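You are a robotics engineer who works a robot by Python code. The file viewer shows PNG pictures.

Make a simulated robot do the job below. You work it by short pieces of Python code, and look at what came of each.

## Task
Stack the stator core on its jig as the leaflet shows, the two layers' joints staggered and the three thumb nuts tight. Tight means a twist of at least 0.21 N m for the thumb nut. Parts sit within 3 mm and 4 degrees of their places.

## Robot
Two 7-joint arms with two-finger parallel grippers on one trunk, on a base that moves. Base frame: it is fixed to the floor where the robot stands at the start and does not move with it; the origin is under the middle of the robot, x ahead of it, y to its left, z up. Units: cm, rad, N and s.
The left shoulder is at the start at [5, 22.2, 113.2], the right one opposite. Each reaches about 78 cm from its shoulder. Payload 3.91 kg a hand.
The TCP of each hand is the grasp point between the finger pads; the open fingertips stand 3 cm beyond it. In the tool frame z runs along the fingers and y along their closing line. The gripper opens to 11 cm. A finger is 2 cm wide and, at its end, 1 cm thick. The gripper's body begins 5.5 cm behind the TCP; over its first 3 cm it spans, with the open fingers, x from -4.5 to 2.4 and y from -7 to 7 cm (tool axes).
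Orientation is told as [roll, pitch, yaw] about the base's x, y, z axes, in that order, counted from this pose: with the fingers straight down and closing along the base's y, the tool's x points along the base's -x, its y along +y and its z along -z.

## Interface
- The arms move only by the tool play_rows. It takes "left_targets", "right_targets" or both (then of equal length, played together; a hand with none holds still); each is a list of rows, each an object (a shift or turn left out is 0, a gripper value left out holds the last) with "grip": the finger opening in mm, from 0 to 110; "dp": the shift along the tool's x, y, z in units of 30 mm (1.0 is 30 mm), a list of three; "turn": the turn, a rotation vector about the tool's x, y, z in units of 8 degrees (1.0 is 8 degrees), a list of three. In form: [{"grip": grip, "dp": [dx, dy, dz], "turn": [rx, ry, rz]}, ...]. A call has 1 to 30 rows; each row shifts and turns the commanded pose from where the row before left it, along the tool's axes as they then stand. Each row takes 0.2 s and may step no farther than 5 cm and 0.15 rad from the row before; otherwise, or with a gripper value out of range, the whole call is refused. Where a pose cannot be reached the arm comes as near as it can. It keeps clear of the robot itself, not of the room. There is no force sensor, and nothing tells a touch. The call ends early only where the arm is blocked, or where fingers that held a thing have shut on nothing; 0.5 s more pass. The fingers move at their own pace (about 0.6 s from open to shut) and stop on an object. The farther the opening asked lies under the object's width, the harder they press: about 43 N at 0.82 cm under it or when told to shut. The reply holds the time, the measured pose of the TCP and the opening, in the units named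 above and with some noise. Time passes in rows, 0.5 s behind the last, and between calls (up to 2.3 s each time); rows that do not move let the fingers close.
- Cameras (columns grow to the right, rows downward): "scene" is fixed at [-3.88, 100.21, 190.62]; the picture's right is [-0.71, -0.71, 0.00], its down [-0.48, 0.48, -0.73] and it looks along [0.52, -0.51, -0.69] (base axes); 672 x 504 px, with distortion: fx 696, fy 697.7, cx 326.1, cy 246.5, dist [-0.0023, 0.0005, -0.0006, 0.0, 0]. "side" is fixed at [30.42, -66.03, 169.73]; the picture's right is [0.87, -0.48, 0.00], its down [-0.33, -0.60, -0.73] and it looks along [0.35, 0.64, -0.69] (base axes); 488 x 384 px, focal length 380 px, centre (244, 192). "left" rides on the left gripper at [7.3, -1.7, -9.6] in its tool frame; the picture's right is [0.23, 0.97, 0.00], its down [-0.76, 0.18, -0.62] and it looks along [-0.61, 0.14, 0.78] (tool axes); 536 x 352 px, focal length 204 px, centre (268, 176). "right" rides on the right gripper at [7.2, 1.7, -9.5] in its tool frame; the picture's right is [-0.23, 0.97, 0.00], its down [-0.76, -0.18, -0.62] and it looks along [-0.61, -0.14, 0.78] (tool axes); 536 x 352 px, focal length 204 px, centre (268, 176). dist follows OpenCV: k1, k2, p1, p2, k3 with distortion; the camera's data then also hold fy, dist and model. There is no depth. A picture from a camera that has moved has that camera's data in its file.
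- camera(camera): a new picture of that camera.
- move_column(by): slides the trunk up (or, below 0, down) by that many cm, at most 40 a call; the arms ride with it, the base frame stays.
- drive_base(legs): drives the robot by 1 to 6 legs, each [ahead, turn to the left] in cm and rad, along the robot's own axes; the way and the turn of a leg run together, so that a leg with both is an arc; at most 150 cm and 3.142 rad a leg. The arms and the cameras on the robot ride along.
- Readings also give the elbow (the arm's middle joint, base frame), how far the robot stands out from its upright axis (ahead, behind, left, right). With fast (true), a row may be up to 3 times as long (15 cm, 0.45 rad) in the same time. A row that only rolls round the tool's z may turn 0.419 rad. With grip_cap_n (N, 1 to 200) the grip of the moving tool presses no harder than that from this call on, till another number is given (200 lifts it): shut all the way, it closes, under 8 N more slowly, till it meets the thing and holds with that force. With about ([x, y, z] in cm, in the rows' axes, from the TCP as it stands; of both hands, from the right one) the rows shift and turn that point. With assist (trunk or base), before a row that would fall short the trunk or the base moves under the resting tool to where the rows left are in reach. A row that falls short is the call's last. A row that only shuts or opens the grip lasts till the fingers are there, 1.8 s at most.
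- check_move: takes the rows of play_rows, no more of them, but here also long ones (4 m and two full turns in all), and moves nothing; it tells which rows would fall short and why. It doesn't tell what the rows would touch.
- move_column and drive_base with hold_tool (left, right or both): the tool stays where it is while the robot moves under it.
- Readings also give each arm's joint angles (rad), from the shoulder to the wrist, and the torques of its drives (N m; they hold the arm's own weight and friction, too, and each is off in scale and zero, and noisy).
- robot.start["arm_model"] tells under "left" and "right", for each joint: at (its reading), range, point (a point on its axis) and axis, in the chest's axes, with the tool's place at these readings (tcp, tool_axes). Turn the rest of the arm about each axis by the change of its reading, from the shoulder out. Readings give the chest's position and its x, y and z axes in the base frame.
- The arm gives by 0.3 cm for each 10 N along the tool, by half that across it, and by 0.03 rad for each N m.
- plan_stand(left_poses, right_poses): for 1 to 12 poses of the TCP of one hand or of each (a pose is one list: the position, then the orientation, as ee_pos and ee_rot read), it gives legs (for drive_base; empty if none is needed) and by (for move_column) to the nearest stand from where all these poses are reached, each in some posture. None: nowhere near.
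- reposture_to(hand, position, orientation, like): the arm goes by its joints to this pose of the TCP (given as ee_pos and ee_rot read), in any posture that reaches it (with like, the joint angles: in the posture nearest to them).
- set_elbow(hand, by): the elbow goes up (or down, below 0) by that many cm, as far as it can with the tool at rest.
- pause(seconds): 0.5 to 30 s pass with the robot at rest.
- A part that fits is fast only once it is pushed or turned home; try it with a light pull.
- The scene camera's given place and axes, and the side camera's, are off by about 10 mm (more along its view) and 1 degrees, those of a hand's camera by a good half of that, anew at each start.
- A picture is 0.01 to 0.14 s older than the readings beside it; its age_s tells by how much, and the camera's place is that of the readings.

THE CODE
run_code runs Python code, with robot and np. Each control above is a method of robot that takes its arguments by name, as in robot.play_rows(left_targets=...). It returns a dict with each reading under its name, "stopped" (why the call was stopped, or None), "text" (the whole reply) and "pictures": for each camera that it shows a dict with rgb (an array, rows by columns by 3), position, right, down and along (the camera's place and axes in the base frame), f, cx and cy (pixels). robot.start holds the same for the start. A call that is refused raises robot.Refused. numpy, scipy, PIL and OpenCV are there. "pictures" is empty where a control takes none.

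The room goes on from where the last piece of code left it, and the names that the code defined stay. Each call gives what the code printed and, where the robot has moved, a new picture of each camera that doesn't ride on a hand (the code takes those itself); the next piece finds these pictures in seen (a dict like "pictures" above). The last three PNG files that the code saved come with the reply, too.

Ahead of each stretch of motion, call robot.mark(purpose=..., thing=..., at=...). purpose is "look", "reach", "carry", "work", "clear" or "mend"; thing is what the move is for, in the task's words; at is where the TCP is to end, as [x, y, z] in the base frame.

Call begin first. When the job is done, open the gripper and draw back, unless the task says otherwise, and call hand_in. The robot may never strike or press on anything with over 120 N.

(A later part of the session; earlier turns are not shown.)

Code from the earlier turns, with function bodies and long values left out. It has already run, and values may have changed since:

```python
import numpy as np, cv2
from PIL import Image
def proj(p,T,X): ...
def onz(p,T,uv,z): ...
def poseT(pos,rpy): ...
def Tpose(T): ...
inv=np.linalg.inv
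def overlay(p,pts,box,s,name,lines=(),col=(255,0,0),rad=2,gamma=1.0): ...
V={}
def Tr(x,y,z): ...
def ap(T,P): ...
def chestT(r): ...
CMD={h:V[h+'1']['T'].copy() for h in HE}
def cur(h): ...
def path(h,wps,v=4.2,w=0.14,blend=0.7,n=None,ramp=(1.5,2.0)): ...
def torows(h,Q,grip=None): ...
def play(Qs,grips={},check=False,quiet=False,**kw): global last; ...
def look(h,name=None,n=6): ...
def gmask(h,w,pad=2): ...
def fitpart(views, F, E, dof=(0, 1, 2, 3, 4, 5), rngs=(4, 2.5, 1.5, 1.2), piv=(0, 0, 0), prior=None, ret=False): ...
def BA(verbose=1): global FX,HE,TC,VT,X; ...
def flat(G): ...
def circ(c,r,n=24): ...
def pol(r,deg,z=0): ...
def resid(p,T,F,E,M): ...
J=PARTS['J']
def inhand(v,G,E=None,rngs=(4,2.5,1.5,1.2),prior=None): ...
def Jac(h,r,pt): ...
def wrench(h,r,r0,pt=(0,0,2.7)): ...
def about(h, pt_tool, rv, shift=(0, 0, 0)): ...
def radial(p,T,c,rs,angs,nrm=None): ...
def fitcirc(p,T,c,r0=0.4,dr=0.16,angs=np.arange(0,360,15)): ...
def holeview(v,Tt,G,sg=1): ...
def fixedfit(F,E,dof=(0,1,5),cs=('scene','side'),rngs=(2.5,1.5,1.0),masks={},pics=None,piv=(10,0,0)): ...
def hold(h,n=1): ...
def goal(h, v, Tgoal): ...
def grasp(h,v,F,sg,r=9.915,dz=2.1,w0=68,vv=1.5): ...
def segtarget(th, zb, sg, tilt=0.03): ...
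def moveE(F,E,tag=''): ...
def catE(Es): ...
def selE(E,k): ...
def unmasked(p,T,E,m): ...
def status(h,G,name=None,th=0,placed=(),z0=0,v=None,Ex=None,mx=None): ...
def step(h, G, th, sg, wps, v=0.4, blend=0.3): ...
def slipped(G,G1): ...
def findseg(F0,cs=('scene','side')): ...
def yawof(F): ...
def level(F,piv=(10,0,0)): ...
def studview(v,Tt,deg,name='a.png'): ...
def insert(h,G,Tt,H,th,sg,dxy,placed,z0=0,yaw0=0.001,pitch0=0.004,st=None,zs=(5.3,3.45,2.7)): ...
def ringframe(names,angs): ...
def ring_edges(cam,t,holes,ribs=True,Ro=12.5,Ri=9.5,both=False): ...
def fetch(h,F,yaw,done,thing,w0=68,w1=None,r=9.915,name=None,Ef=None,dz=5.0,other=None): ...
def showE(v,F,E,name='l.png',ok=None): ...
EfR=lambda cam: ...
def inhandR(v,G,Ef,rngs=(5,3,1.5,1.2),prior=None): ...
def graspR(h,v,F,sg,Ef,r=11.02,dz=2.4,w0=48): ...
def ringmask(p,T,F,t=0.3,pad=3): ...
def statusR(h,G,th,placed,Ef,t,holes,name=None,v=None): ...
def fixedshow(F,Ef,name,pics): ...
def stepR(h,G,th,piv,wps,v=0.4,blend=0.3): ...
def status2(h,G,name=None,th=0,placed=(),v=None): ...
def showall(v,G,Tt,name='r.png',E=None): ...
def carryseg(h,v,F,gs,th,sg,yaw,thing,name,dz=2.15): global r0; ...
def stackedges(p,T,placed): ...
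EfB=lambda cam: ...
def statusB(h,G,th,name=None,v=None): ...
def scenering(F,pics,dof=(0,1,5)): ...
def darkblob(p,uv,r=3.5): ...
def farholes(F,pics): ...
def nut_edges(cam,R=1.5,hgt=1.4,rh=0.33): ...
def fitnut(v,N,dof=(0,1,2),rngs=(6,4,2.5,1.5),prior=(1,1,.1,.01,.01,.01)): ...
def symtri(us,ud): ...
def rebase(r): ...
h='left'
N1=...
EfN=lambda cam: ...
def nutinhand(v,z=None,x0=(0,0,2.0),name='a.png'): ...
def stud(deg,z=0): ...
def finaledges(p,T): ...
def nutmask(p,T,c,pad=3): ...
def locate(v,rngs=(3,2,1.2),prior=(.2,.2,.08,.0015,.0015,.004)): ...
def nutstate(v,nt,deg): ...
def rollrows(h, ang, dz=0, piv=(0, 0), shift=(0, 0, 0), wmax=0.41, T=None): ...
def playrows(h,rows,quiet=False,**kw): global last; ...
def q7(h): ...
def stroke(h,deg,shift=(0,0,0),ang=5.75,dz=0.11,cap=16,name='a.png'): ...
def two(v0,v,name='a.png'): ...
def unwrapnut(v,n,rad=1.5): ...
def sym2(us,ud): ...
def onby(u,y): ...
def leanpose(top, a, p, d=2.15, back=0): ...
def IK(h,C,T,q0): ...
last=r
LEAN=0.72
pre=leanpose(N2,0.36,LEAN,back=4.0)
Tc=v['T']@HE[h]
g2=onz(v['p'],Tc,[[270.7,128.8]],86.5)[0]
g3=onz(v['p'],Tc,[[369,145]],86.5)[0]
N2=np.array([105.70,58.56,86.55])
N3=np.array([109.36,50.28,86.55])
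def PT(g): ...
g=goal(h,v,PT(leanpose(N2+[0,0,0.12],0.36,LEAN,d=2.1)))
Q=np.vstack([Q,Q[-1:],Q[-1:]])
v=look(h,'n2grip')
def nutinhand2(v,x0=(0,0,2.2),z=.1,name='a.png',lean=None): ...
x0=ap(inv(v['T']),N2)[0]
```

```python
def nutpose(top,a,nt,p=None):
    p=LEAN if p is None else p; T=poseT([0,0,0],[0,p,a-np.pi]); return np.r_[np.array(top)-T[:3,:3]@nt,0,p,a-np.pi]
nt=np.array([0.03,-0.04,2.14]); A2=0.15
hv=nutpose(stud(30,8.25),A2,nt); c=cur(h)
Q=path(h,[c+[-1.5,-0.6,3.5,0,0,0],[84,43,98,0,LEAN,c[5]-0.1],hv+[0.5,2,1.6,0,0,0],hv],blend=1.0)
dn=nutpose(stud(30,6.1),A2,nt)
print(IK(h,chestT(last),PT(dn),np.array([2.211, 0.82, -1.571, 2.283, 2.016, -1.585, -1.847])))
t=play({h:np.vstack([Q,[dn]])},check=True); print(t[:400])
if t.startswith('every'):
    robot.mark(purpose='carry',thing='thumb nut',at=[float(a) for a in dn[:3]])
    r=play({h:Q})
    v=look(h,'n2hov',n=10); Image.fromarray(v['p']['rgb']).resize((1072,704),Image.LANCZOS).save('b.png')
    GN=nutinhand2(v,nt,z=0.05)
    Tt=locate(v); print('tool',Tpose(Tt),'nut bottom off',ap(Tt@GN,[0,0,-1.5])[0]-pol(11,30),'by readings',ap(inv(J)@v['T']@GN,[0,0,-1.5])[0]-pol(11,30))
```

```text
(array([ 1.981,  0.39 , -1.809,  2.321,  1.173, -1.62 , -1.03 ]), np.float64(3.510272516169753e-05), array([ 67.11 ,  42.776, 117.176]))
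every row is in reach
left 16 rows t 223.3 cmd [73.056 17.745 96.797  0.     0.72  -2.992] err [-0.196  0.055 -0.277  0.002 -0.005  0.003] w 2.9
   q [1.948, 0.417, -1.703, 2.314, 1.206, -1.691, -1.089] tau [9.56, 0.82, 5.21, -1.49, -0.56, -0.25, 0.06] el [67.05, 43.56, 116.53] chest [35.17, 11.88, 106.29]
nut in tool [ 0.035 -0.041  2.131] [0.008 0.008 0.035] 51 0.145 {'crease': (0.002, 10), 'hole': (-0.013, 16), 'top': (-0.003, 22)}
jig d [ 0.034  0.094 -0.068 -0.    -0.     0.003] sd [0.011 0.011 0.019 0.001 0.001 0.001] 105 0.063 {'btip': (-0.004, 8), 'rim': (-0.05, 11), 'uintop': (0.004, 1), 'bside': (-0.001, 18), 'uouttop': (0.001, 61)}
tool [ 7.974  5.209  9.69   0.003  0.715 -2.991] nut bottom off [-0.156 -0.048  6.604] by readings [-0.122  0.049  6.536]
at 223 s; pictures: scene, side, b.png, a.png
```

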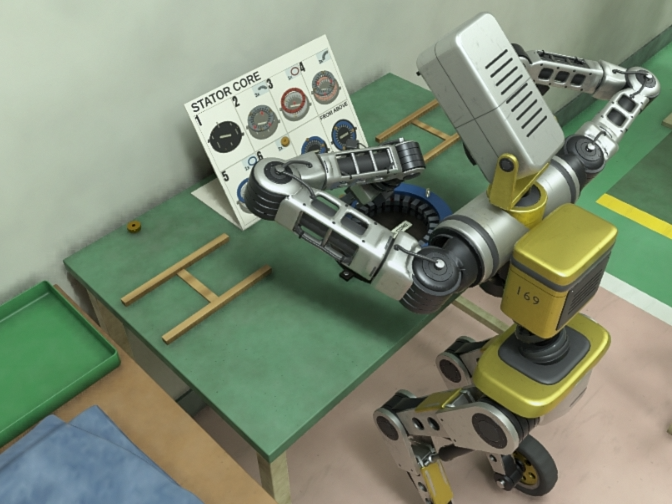

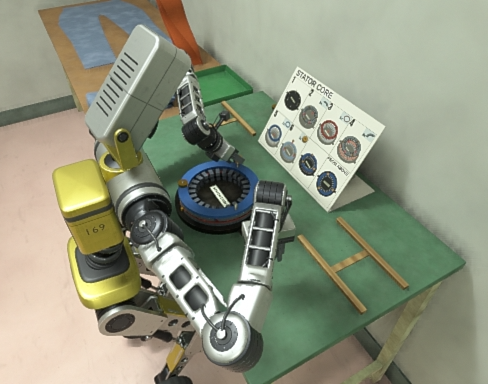

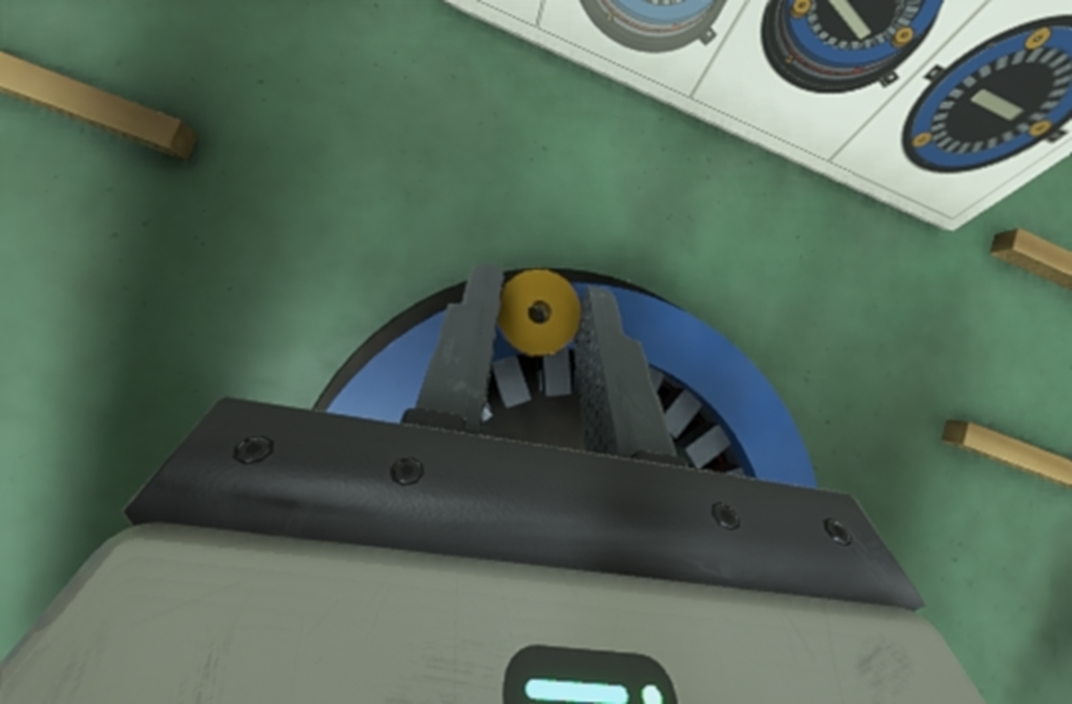

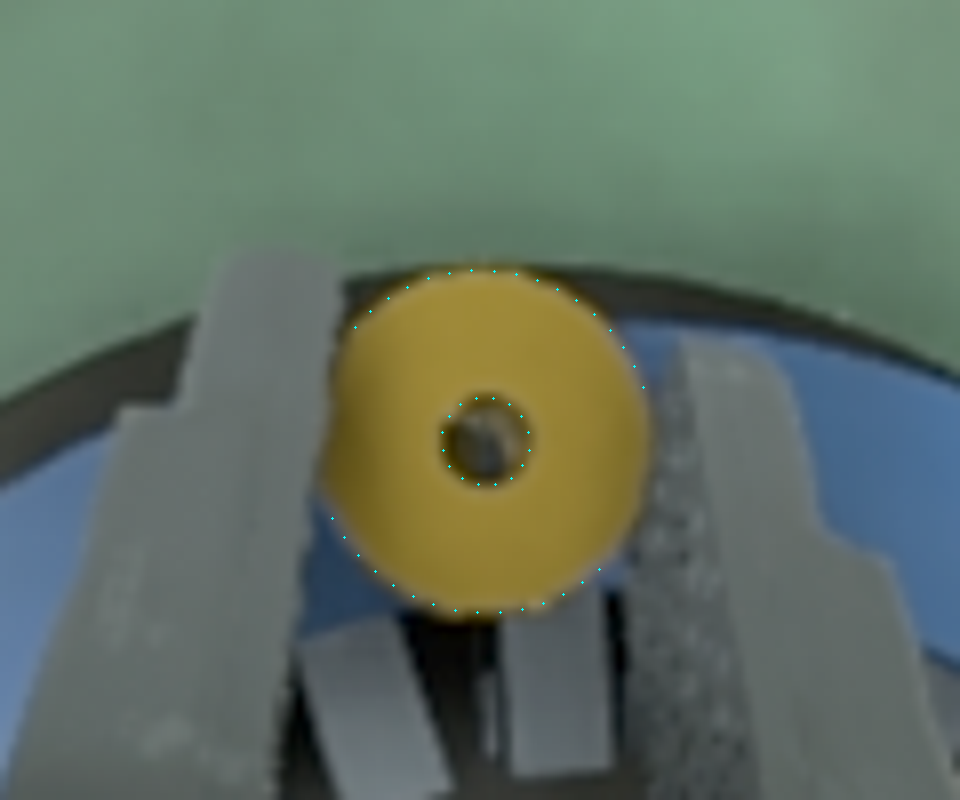

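```python
def nutchk(deg,ref,lean=None,name='a.png'):
    global GN
    v=look(h,n=8); GN=nutinhand2(v,GN[:3,3],z=0.03,lean=lean)
    Tt=locate(v); e=ap(Tt@GN,[0,0,-1.5])[0]-pol(11,deg)
    print('tool',Tpose(Tt),'nut bottom off',e,'by readings',ap(inv(J)@v['T']@GN,[0,0,-1.5])[0]-pol(11,deg),'wrench',wrench(h,last,ref))
    c=proj(v['p'],HE[h],GN[:3,3])[0].astype(int)
    overlay(v['p'],proj(v['p'],Tt@HE[h],circ(pol(11,deg,5.95),0.3)[::3]),(c[0]-40,c[1]-35,c[0]+40,c[1]+35),12,name,rad=1,gamma=0.6,col=(255,0,255))
    return v,e
rf=last; c=cur(h)
Q=path(h,[c+[0.15,0.03,-0.3,0,0.003,0],c+[0.15,0.03,-1.05,0,0.003,0]],v=0.4,blend=0.3)
r=play({h:Q}); v,e=nutchk(30,rf)
```

```text
left 5 rows t 224.6 cmd [73.206 17.775 95.747 -0.     0.723 -2.992] err [-0.216  0.105 -0.137 -0.001 -0.003 -0.005] w 2.9
   q [1.93, 0.415, -1.73, 2.314, 1.171, -1.682, -1.084] tau [10.04, 1.61, 4.82, -2.81, -0.98, -0.49, 0.1] el [67.24, 43.11, 115.92] chest [35.14, 11.88, 106.28]
nut in tool [ 0.034 -0.039  2.128] [0.007 0.008 0.026] 51 0.154 {'crease': (-0.002, 10), 'hole': (-0.019, 16), 'top': (-0.005, 22)}
jig d [-0.056  0.123 -0.06  -0.    -0.019 -0.001] sd [0.026 0.009 0.021 0.001 0.004 0.001] 108 0.112 {'btip': (-0.01, 8), 'rim': (0.087, 15), 'uintop': (0.008, 1), 'bside': (-0.003, 19), 'uouttop': (-0.004, 59)}
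tool [ 8.294  5.271  8.734 -0.004  0.701 -2.997] nut bottom off [0.115 0.022 5.63 ] by readings [0.118 0.144 5.597] wrench [ 4.593  0.292 -0.584  0.022  0.177  0.097]
at 225 s; pictures: scene, side, a.png
```

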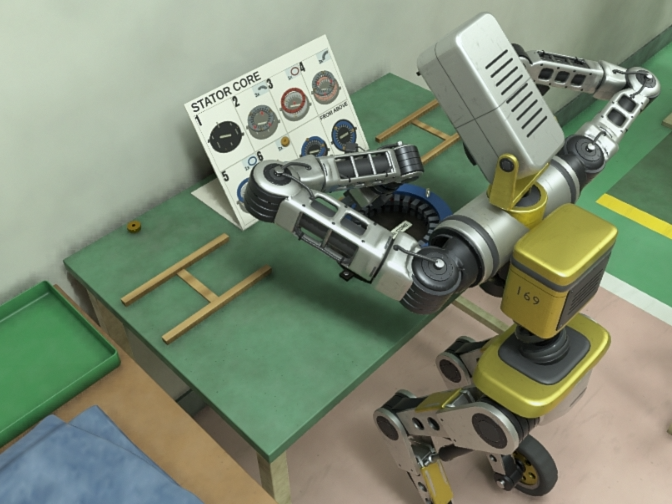

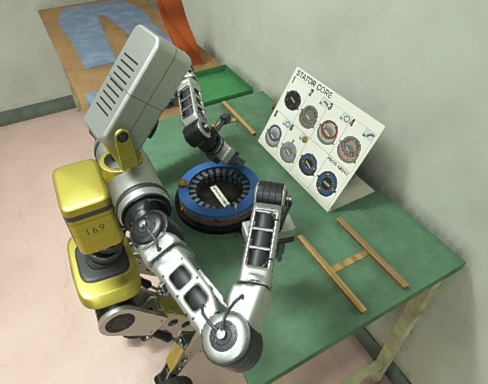

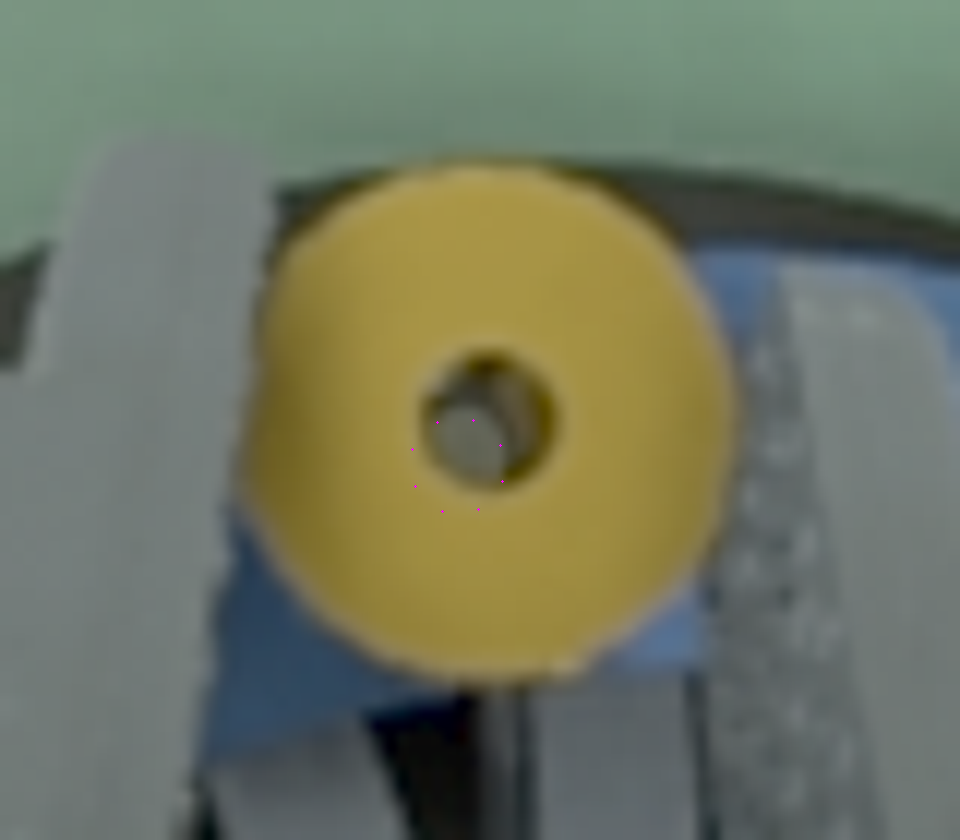

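```python
rf2=last; c=cur(h)
Q=path(h,[c+[-0.07,-0.04,-1.08,0,0,0]],v=0.45)
r=play({h:Q}); v,e=nutchk(30,rf); print(wrench(h,last,rf2))
```

```text
left 5 rows t 225.7 cmd [73.136 17.735 94.667 -0.     0.723 -2.992] err [-0.026  0.235  0.173 -0.005  0.002 -0.003] w 2.9
   q [1.913, 0.403, -1.751, 2.32, 1.141, -1.686, -1.063] tau [8.74, -0.48, 4.65, -1.18, -0.32, 0.25, 0.12] el [67.34, 42.96, 115.57] chest [35.14, 11.91, 106.3]
nut in tool [ 0.038 -0.055  2.097] [0.008 0.009 0.038] 51 0.14 {'crease': (0.003, 10), 'hole': (-0.035, 16), 'top': (-0.0, 22)}
jig d [ 0.134  0.17  -0.096 -0.005  0.     0.003] sd [0.009 0.013 0.022 0.002 0.001 0.001] 117 0.091 {'btip': (0.003, 7), 'rim': (-0.02, 13), 'uintop': (0.025, 2), 'bside': (-0.008, 25), 'uouttop': (0.002, 64)}
tool [ 8.11   5.237  7.96  -0.011  0.726 -3.001] nut bottom off [-0.016  0.026  4.917] by readings [0.117 0.186 4.821] wrench [-0.88  -2.868 -3.301  0.193 -0.193  0.216]
[-5.482 -3.16  -2.577  0.174 -0.346  0.124]
at 226 s; pictures: scene, side, a.png
```

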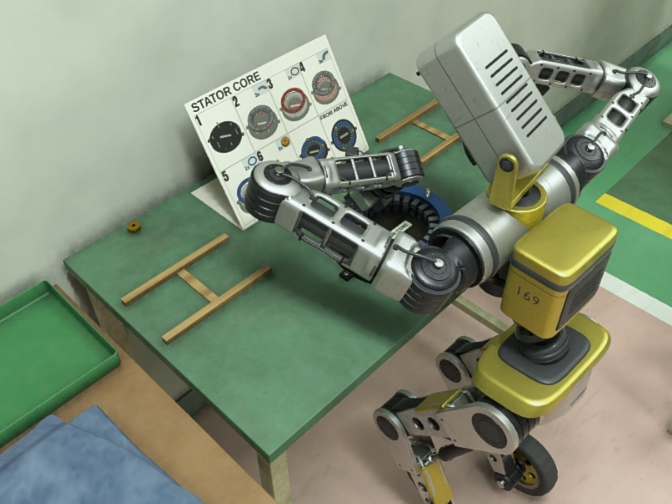

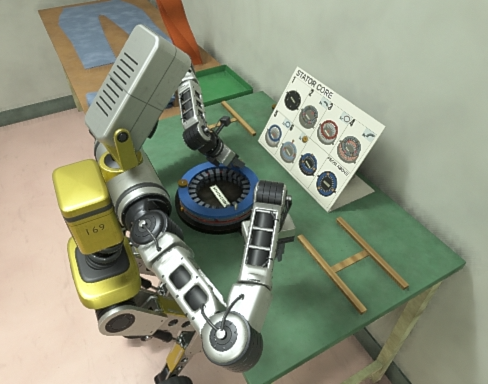

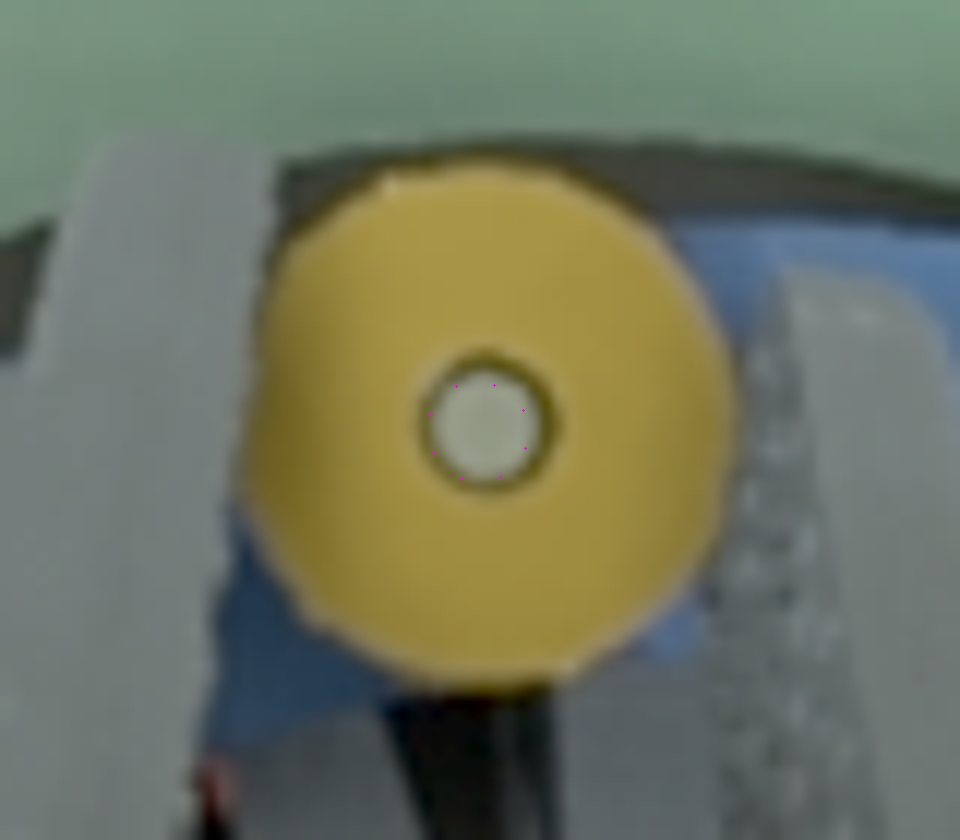

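```python
def upright(deg,off,z=95.5):
    c=cur(h); s=stud(deg); g=np.r_[s[0]+off[0],s[1]+off[1],z,0,0,c[5]+0.25]
    Q=np.vstack([hold(h),path(h,[g],w=0.145,ramp=(1.0,0.01))]); rows=torows(h,Q,44); Tg=PT(g)
    lo,hi=1.0,6.2
    for i in range(7):
        m=(lo+hi)/2; rr,_=rollrows(h,-m,T=Tg)
        if robot.check_move(left_targets=rows+rr)['text'].startswith('every'): lo=m
        else: hi=m
    print('wind back possible',lo,len(rows))
    return rows+rollrows(h,-(lo-0.03),T=Tg)[0],g
rows,g=upright(30,(0.12,0.1))
print(IK(h,chestT(last),PT(g),np.array(last['left_joint angles'])))
robot.mark(purpose='work',thing='thumb nut',at=[float(a) for a in g[:3]])
r=playrows(h,rows); print(r['text'])
v=look(h); n=nutinhand(v,x0=[0,0,2.1],z=0.1); Tt,e=nutstate(v,n,30)
```

```text
wind back possible 4.98125 7
(array([ 1.746,  0.504, -1.502,  1.857,  1.763, -1.674, -1.347]), np.float64(1.775174550431897e-05), array([ 67.64 ,  45.915, 111.145]))
left 21 rows t 230.8 cmd [74.588 18.099 95.5   -0.     0.     2.21 ] err [-0.028  0.021 -0.09  -0.001  0.004  0.002] w 4.43 q7 3.025 tau [9.32, 1.81, 2.29, -4.51, -0.09, 0.05, 0.12]
t: 230.8
left_ee_pos: [74.56, 18.12, 95.41]
left_ee_rot: [-0.001, 0.004, 2.212]
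left_grip_width: 4.43
left_joint angles: [2.594, 0.075, -2.555, 1.862, 2.688, -0.892, 3.025]
left_joint torques: [9.32, 1.81, 2.29, -4.51, -0.09, 0.05, 0.12]
left_elbow: [57.73, 34.73, 131.22]
right_ee_pos: [61.97, -20.04, 96.98]
right_ee_rot: [0.001, 0.006, 1.299]
right_grip_width: 5.05
right_joint angles: [1.976, 1.494, -1.58, 2.353, 1.878, -1.829, -0.429]
right_joint torques: [4.39, -2.31, 3.93, -0.35, -0.03, -0.05, 0.05]
right_elbow: [42.64, -40.22, 108.02]
left joints allow a turn about the tool's z of: [6.283, 0.0]
trunk travel left (down, up): [-30.6, 17.6]
robot x, y, heading: [35.51, 11.99, -0.026]
stands out: [47.8, 29.3, 29.7, 57.9]
chest position: [35.15, 11.9, 106.53]
chest axes: [[0.9996, -0.0267, -0.0001], [0.0267, 0.9996, -0.0003], [0.0001, 0.0003, 1.0]]
nut in tool [0.147 0.117 2.131] [0.02  0.007 0.032] 67 0.108 {'crease': (0.001, 21), 'hole': (-0.017, 16), 'top': (-0.002, 27)}
jig d [-0.052  0.066 -0.134  0.004 -0.     0.001] sd [0.009 0.009 0.015 0.001 0.001 0.   ] 419 0.192 {'btip': (-0.025, 62), 'rim': (0.053, 6), 'labe': (-0.011, 8), 'uintop': (0.026, 44), 'bside': (0.007, 198), 'lab': (0.033, 43), 'uouttop': (0.013, 52)}
nut bottom off stud [ 0.215 -0.138  4.941] tool [9.738 5.578 8.57  0.003 0.008 2.213]
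at 231 s; pictures: scene, side, a.png
```

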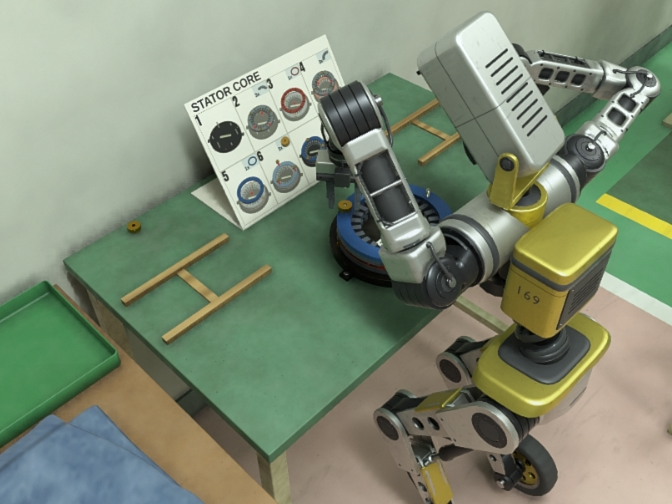

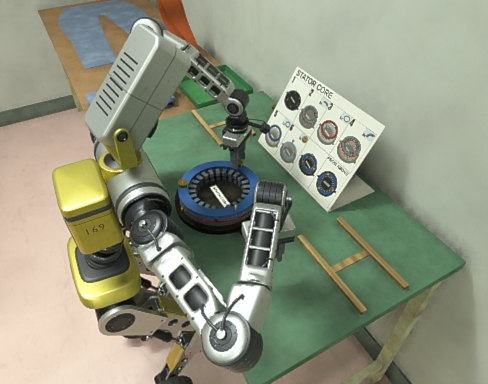

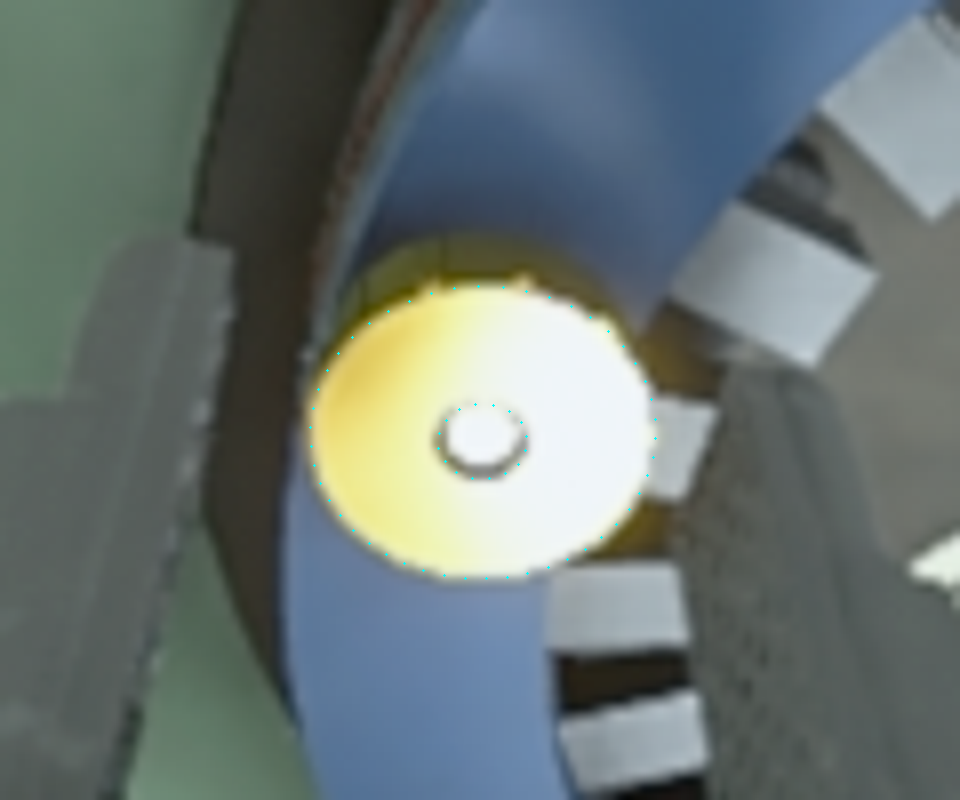

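```python
def shiftrow(h,sh,T=None,**kw):
    T=CMD[h] if T is None else T
    return dict(dp=[float(a) for a in T[:3,:3].T@np.array(sh)/3],**kw)
ra=last
rr,_=rollrows(h,6.0,dz=0.18,piv=(-0.04,0))
rows=[shiftrow(h,(-0.18,-0.07,-0.3)),{'grip':0.}]+rr
print(robot.check_move(left_targets=rows)['text'][:300])
r=playrows(h,rows,grip_cap_n=18); print(r['left_joint angles'],r['left_elbow'],r["left joints allow a turn about the tool's z of"],wrench(h,last,ra))
def nutz(v,deg,name='a.png'):
    n=nutinhand(v,x0=[-0.05,0,2.05],z=0.02,name=name); Tt=locate(v); Tc=Tt@HE[h]; o=Tc[:3,3]; d=ap(Tt,n)[0]-o; s=pol(11,deg)
    k=((s-o)[:2]@d[:2])/(d[:2]@d[:2]); P_=o+k*d
    print('tool off stud',Tt[:3,3]-s,'rpy',Tpose(Tt)[3:],'nut bottom (on the axis)',P_-s-[0,0,1.5],'(by size)',ap(Tt,n)[0]-s-[0,0,1.5]); return Tt[:3,3]-s,n
v=look(h,'n2s1'); e,n=nutz(v,30)
```

```text
every row is in reach
left 18 rows t 235.6 cmd [74.416 18.037 95.02  -0.     0.    -3.79 ] err [-0.046  0.093 -0.04   0.003 -0.001 -0.003] w 2.71 q7 -2.417 tau [10.23, 0.2, 5.15, -1.15, -0.13, 0.08, 0.06]
[1.85, 0.508, -1.639, 1.866, 1.826, -1.566, -2.417] [67.01, 46.08, 113.67] [0.524, -5.934] [-10.326  -1.219   3.745   0.218  -2.195  -0.084]
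nut in tool [ 0.195 -0.043  1.856] [0.029 0.013 0.046] 47 0.205 {'crease': (0.002, 14), 'hole': (-0.03, 16), 'top': (-0.005, 14)}
jig d [-0.088  0.099 -0.058  0.001 -0.001  0.004] sd [0.008 0.009 0.018 0.001 0.001 0.001] 405 0.221 {'btip': (-0.03, 54), 'rim': (0.004, 11), 'labe': (-0.02, 8), 'uintop': (0.016, 46), 'bside': (0.02, 185), 'lab': (0.053, 36), 'uouttop': (-0.001, 59)}
tool off stud [ 0.07  -0.011  8.186] rpy [ 0.004 -0.001  2.488] nut bottom (on the axis) [0.003 0.008 4.428] (by size) [ 0.246 -0.099  4.83 ]
at 236 s; pictures: scene, side, a.png
```

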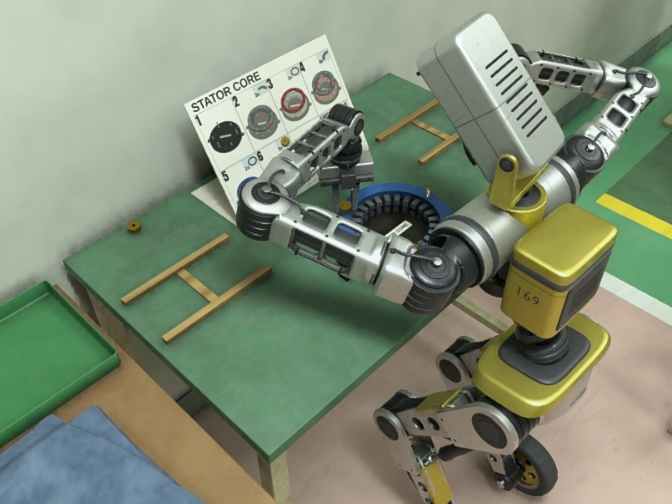

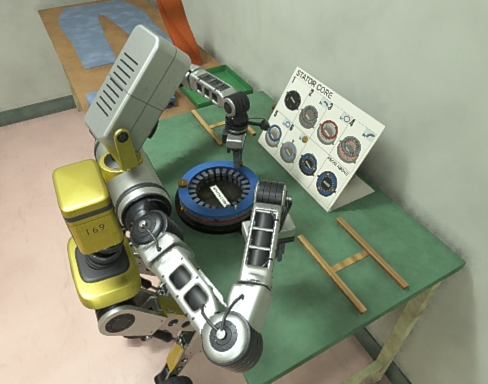

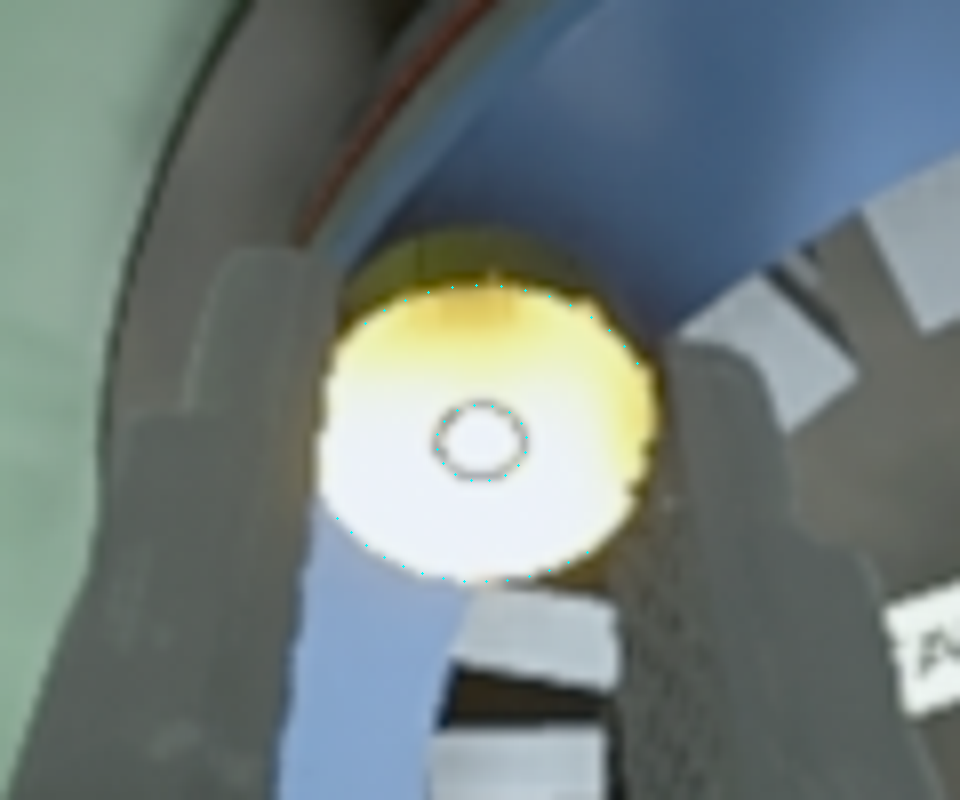

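```python
def stroke2(deg,name,shift=(0,0,0),ang=5.75,dz=0.11,cap=18,back=None,img='a.png'):
    rr,_=rollrows(h,-((2.93-q7(h)) if back is None else back),shift=shift)
    playrows(h,[{'grip':42.}]+rr,quiet=True); ra=last; V[name+'o']=look(h)
    rr,_=rollrows(h,min(ang,q7(h)+2.97),dz=dz,piv=(-0.04,0))
    playrows(h,[{'grip':0.}]+rr,grip_cap_n=cap); print('  from q7',ra[h+'_joint angles'][6],'elbow',ra[h+'_elbow'],last[h+'_elbow'],'free tau7',ra[h+'_joint torques'][6])
    v=look(h,name); e,n=nutz(v,deg,img); return v,e,n,last[h+'_joint torques'][6]
v,e,n,t7=stroke2(30,'n2s2',shift=(-0.03,0,-0.05),img='b.png')
if t7>-0.02: v,e,n,t7=stroke2(30,'n2s3')
```

```text
left 16 rows t 244.0 cmd [74.41  18.044 94.86  -0.     0.    -4.092] err [ 0.09   0.026 -0.02   0.003  0.002 -0.005] w 2.76 q7 -2.716 tau [11.57, 0.93, 5.08, -0.81, 0.38, -1.11, 0.07]
  from q7 2.679 elbow [61.99, 40.98, 126.35] [67.03, 45.86, 113.47] free tau7 0.07
nut in tool [ 0.033 -0.04   1.773] [0.03  0.011 0.045] 46 0.141 {'crease': (-0.004, 13), 'hole': (-0.002, 16), 'top': (0.004, 14)}
jig d [-0.05   0.131 -0.045  0.004  0.001  0.002] sd [0.008 0.009 0.015 0.001 0.001 0.   ] 424 0.192 {'btip': (-0.023, 67), 'rim': (0.013, 4), 'labe': (-0.013, 9), 'uintop': (0.026, 47), 'bside': (0.005, 199), 'lab': (0.03, 49), 'uouttop': (0.014, 43)}
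tool off stud [ 0.143 -0.114  7.937] rpy [0.005 0.007 2.186] nut bottom (on the axis) [0.018 0.02  4.313] (by size) [ 0.194 -0.133  4.664]
left 16 rows t 252.3 cmd [74.433 18.051 94.75  -0.     0.    -4.099] err [ 0.037 -0.011 -0.1    0.    -0.002  0.   ] w 2.73 q7 -2.717 tau [11.53, -0.04, 5.68, -1.5, -0.1, -0.2, 0.06]
  from q7 2.683 elbow [61.87, 41.04, 126.24] [67.05, 45.92, 113.25] free tau7 0.11
nut in tool [ 0.223 -0.038  1.791] [0.028 0.01  0.044] 47 0.111 {'crease': (0.0, 14), 'hole': (-0.015, 16), 'top': (0.002, 14)}
jig d [-0.046  0.033 -0.094  0.005 -0.002  0.002] sd [0.009 0.009 0.015 0.001 0.001 0.   ] 430 0.182 {'btip': (-0.021, 68), 'rim': (0.009, 5), 'labe': (-0.012, 11), 'uintop': (0.035, 46), 'bside': (0.005, 204), 'lab': (0.034, 49), 'uouttop': (0.009, 41)}
tool off stud [0.017 0.054 7.824] rpy [0.005 0.002 2.183] nut bottom (on the axis) [0.016 0.019 4.22 ] (by size) [ 0.171 -0.116  4.533]
at 252 s; pictures: scene, side, b.png, a.png
```

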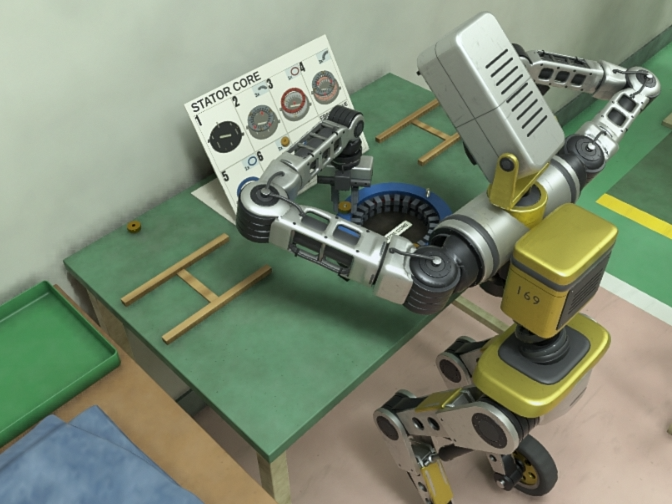

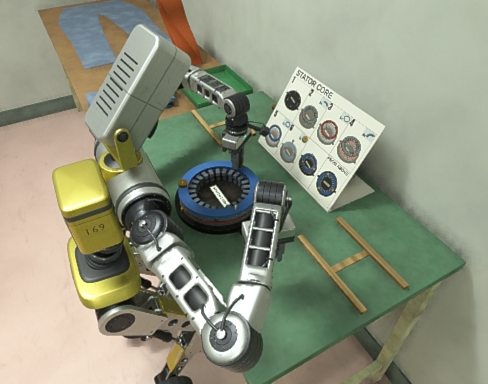

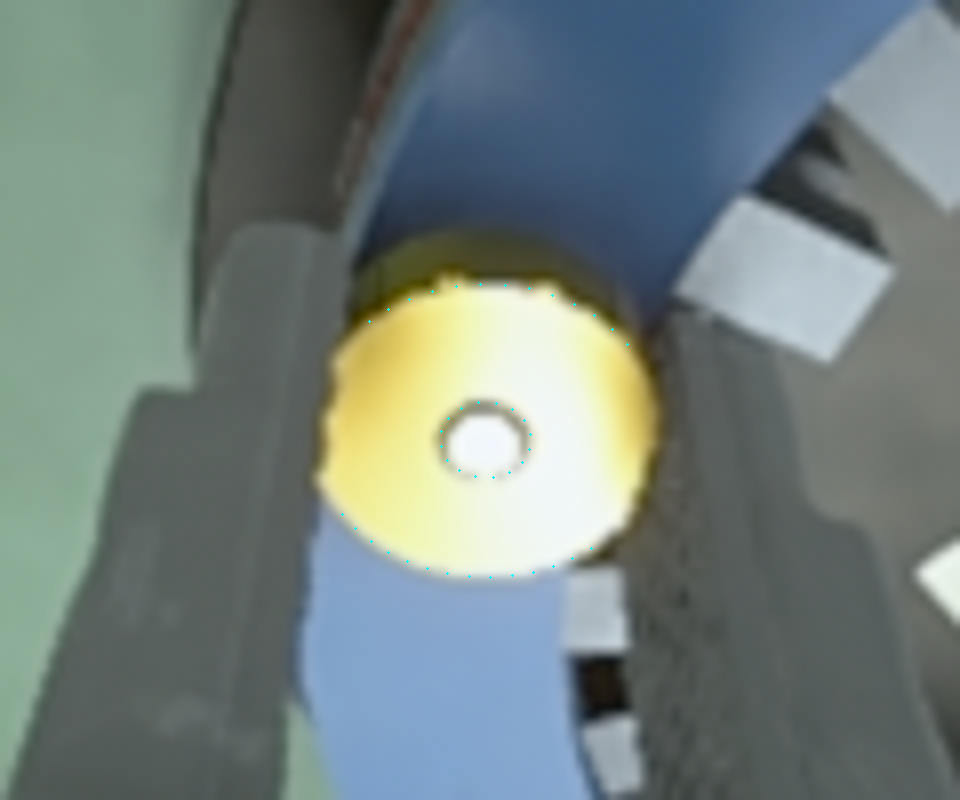

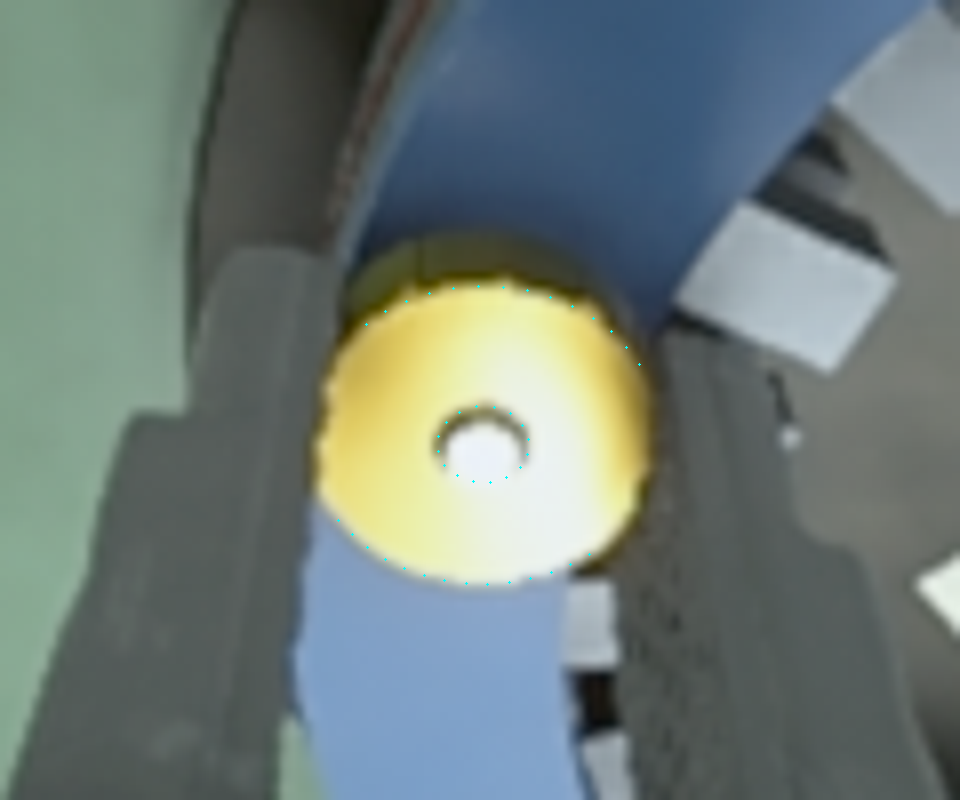

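```python
v,e,n,t7=stroke2(30,'n2s4',ang=5.65,dz=0.09,cap=28,back=5.7)
two(V['n2s4o'],v,'b.png'); print(last["left joints allow a turn about the tool's z of"])
```

```text
left 16 rows t 260.3 cmd [74.457 18.06  94.66  -0.     0.    -4.049] err [ 0.083  0.05  -0.01   0.004  0.     0.016] w 2.76 q7 -2.651 tau [11.46, 1.22, 5.76, -1.58, -0.55, -0.43, -0.38]
  from q7 2.742 elbow [62.18, 41.1, 125.75] [67.1, 46.16, 112.67] free tau7 0.09
nut in tool [ 0.15  -0.037  1.802] [0.026 0.011 0.043] 44 0.121 {'crease': (-0.001, 14), 'hole': (-0.005, 13), 'top': (0.001, 14)}
jig d [ 0.04   0.115 -0.113  0.003 -0.     0.003] sd [0.007 0.008 0.015 0.001 0.001 0.   ] 411 0.179 {'btip': (-0.025, 64), 'rim': (0.032, 3), 'labe': (-0.011, 8), 'uintop': (0.019, 48), 'bside': (0.009, 193), 'lab': (0.035, 47), 'uouttop': (-0.002, 42)}
tool off stud [ 0.081 -0.003  7.764] rpy [0.007 0.002 2.249] nut bottom (on the axis) [0.02  0.026 4.126] (by size) [ 0.197 -0.108  4.462]
[0.349, -6.109]
at 260 s; pictures: scene, side, a.png, b.png
```

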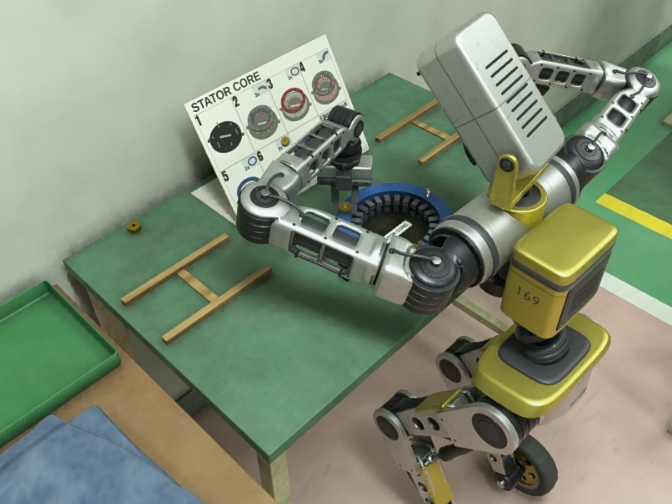

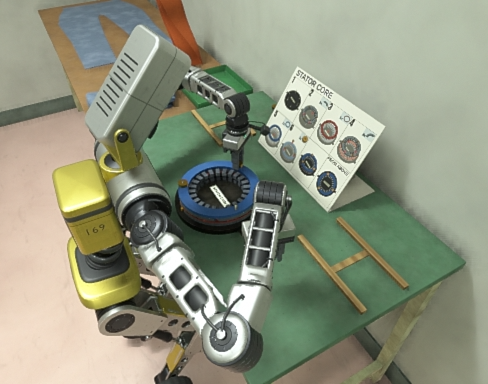

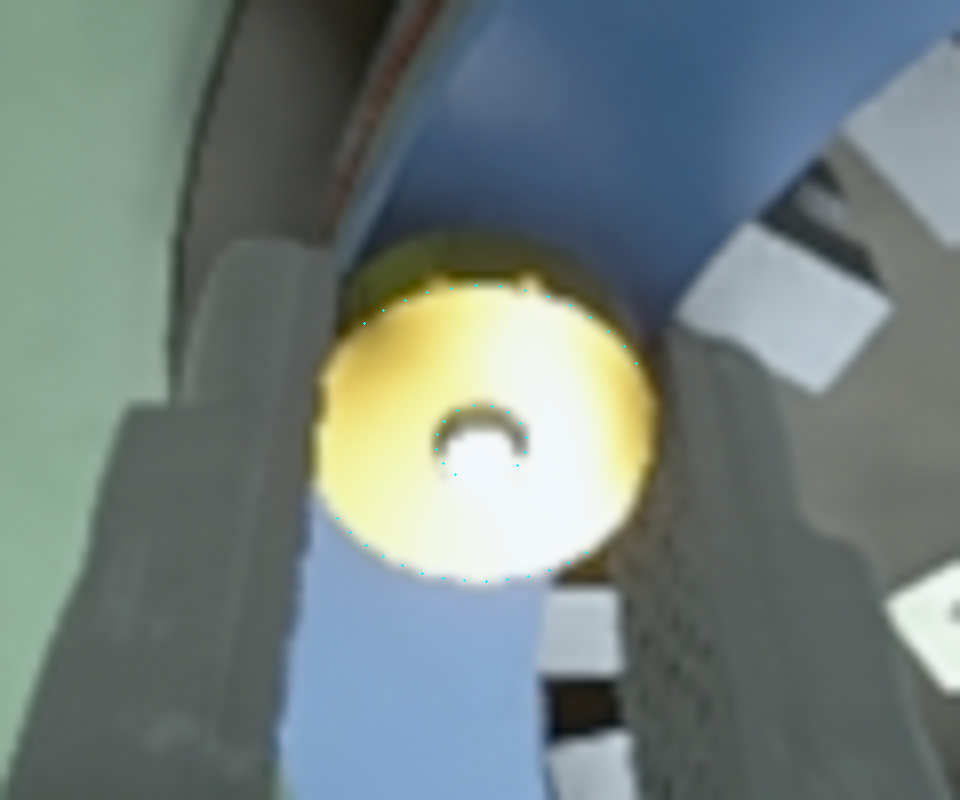

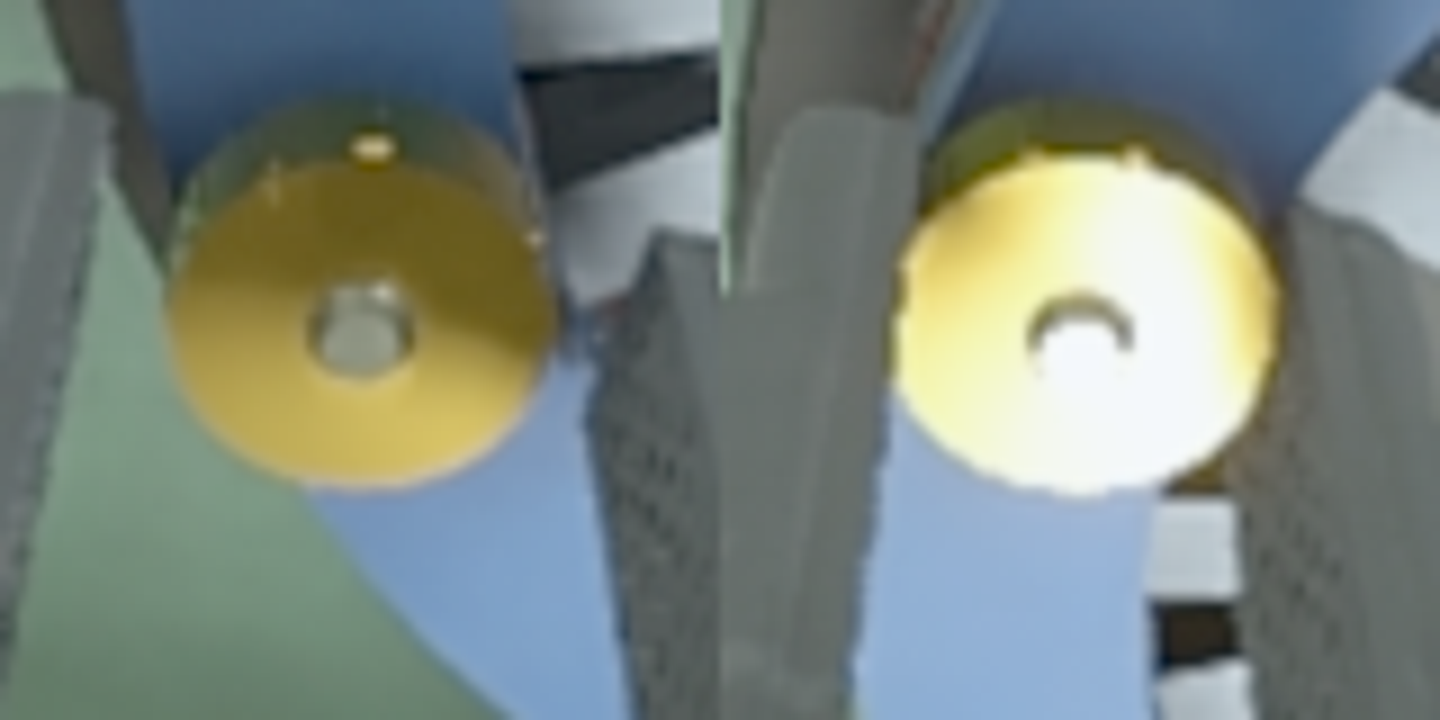

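```python
c=cur(h); A3=0.23
g=leanpose(N3+[0,0,0.05],A3,LEAN,d=2.1)+[0.01,-0.13,0.15,0.002,0,0]
pre=leanpose(N3+[0,0,0.05],A3,LEAN,d=2.1,back=5)+[0.01,-0.13,0.15,0.002,0,0]
w1=np.r_[c[:2],c[2]+4,0,0,c[5]]; w2=[82,39,100,0,0.45,-3.25]
Q=path(h,[w1,w2,[94,47,97,0,0.66,g[5]-0.05],pre,g],blend=0.8,ramp=(1.5,3.5))
Q=np.vstack([hold(h),Q]); print(np.round(Q,2))
t=play({h:Q},{h:50},check=True); print(t[:400])
if t.startswith('every'):
    robot.mark(purpose='reach',thing='thumb nut',at=[float(a) for a in g[:3]])
    r=play({h:Q},{h:50})
    v=look(h,'n3at'); x0=ap(inv(v['T']),N3)[0]; print(x0); GN=nutinhand2(v,x0,z=0.3)
```

```text
[[ 74.46  18.06  94.66  -0.     0.    -4.05]
 [ 74.55  18.33  95.75  -0.     0.01  -4.04]
 [ 75.01  19.6   97.94  -0.     0.03  -3.99]
 [ 75.93  22.15  98.84  -0.     0.09  -3.89]
 [ 77.03  25.2   99.11  -0.     0.15  -3.78]
 [ 78.15  28.3   99.32   0.     0.22  -3.66]
 [ 79.27  31.41  99.51   0.     0.29  -3.54]
 [ 80.41  34.51  99.7    0.     0.35  -3.42]
 [ 81.84  37.49  99.75   0.     0.42  -3.31]
 [ 84.13  40.13  99.41   0.     0.48  -3.21]
 [ 87.2   42.44  98.69   0.     0.54  -3.13]
 [ 90.52  44.61  97.84   0.     0.6   -3.05]
 [ 93.94  46.43  96.79   0.     0.65  -2.98]
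 [ 97.5   47.59  95.37   0.     0.68  -2.95]
 [101.1   48.37  93.69   0.     0.7   -2.93]
 [104.34  49.03  91.72   0.     0.71  -2.92]
 [106.46  49.48  89.91   0.     0.72  -2.91]
 [107.65  49.75  88.72   0.     0.72  -2.91]
 [108.02  49.83  88.33   0.     0.72  -2.91]]
every row is in reach
left 19 rows t 264.7 cmd [108.022  49.834  88.329   0.002   0.72   -2.912] err [-0.092 -0.104 -0.289  0.002 -0.004 -0.003] w 4.97
   q [1.51, 0.578, -1.602, 0.648, 1.309, -0.822, -2.7] tau [15.37, 0.96, 3.58, -0.32, -0.28, 0.7, 0.17] el [67.13, 48.15, 104.69] chest [35.17, 11.88, 106.37]
[ 0.022 -0.17   2.145]
nut in tool [ 0.059 -0.079  2.092] [0.007 0.006 0.032] 67 0.07 {'crease': (0.002, 15), 'hole': (-0.004, 16), 'top': (-0.002, 33)}
at 265 s; pictures: scene, side, a.png
```

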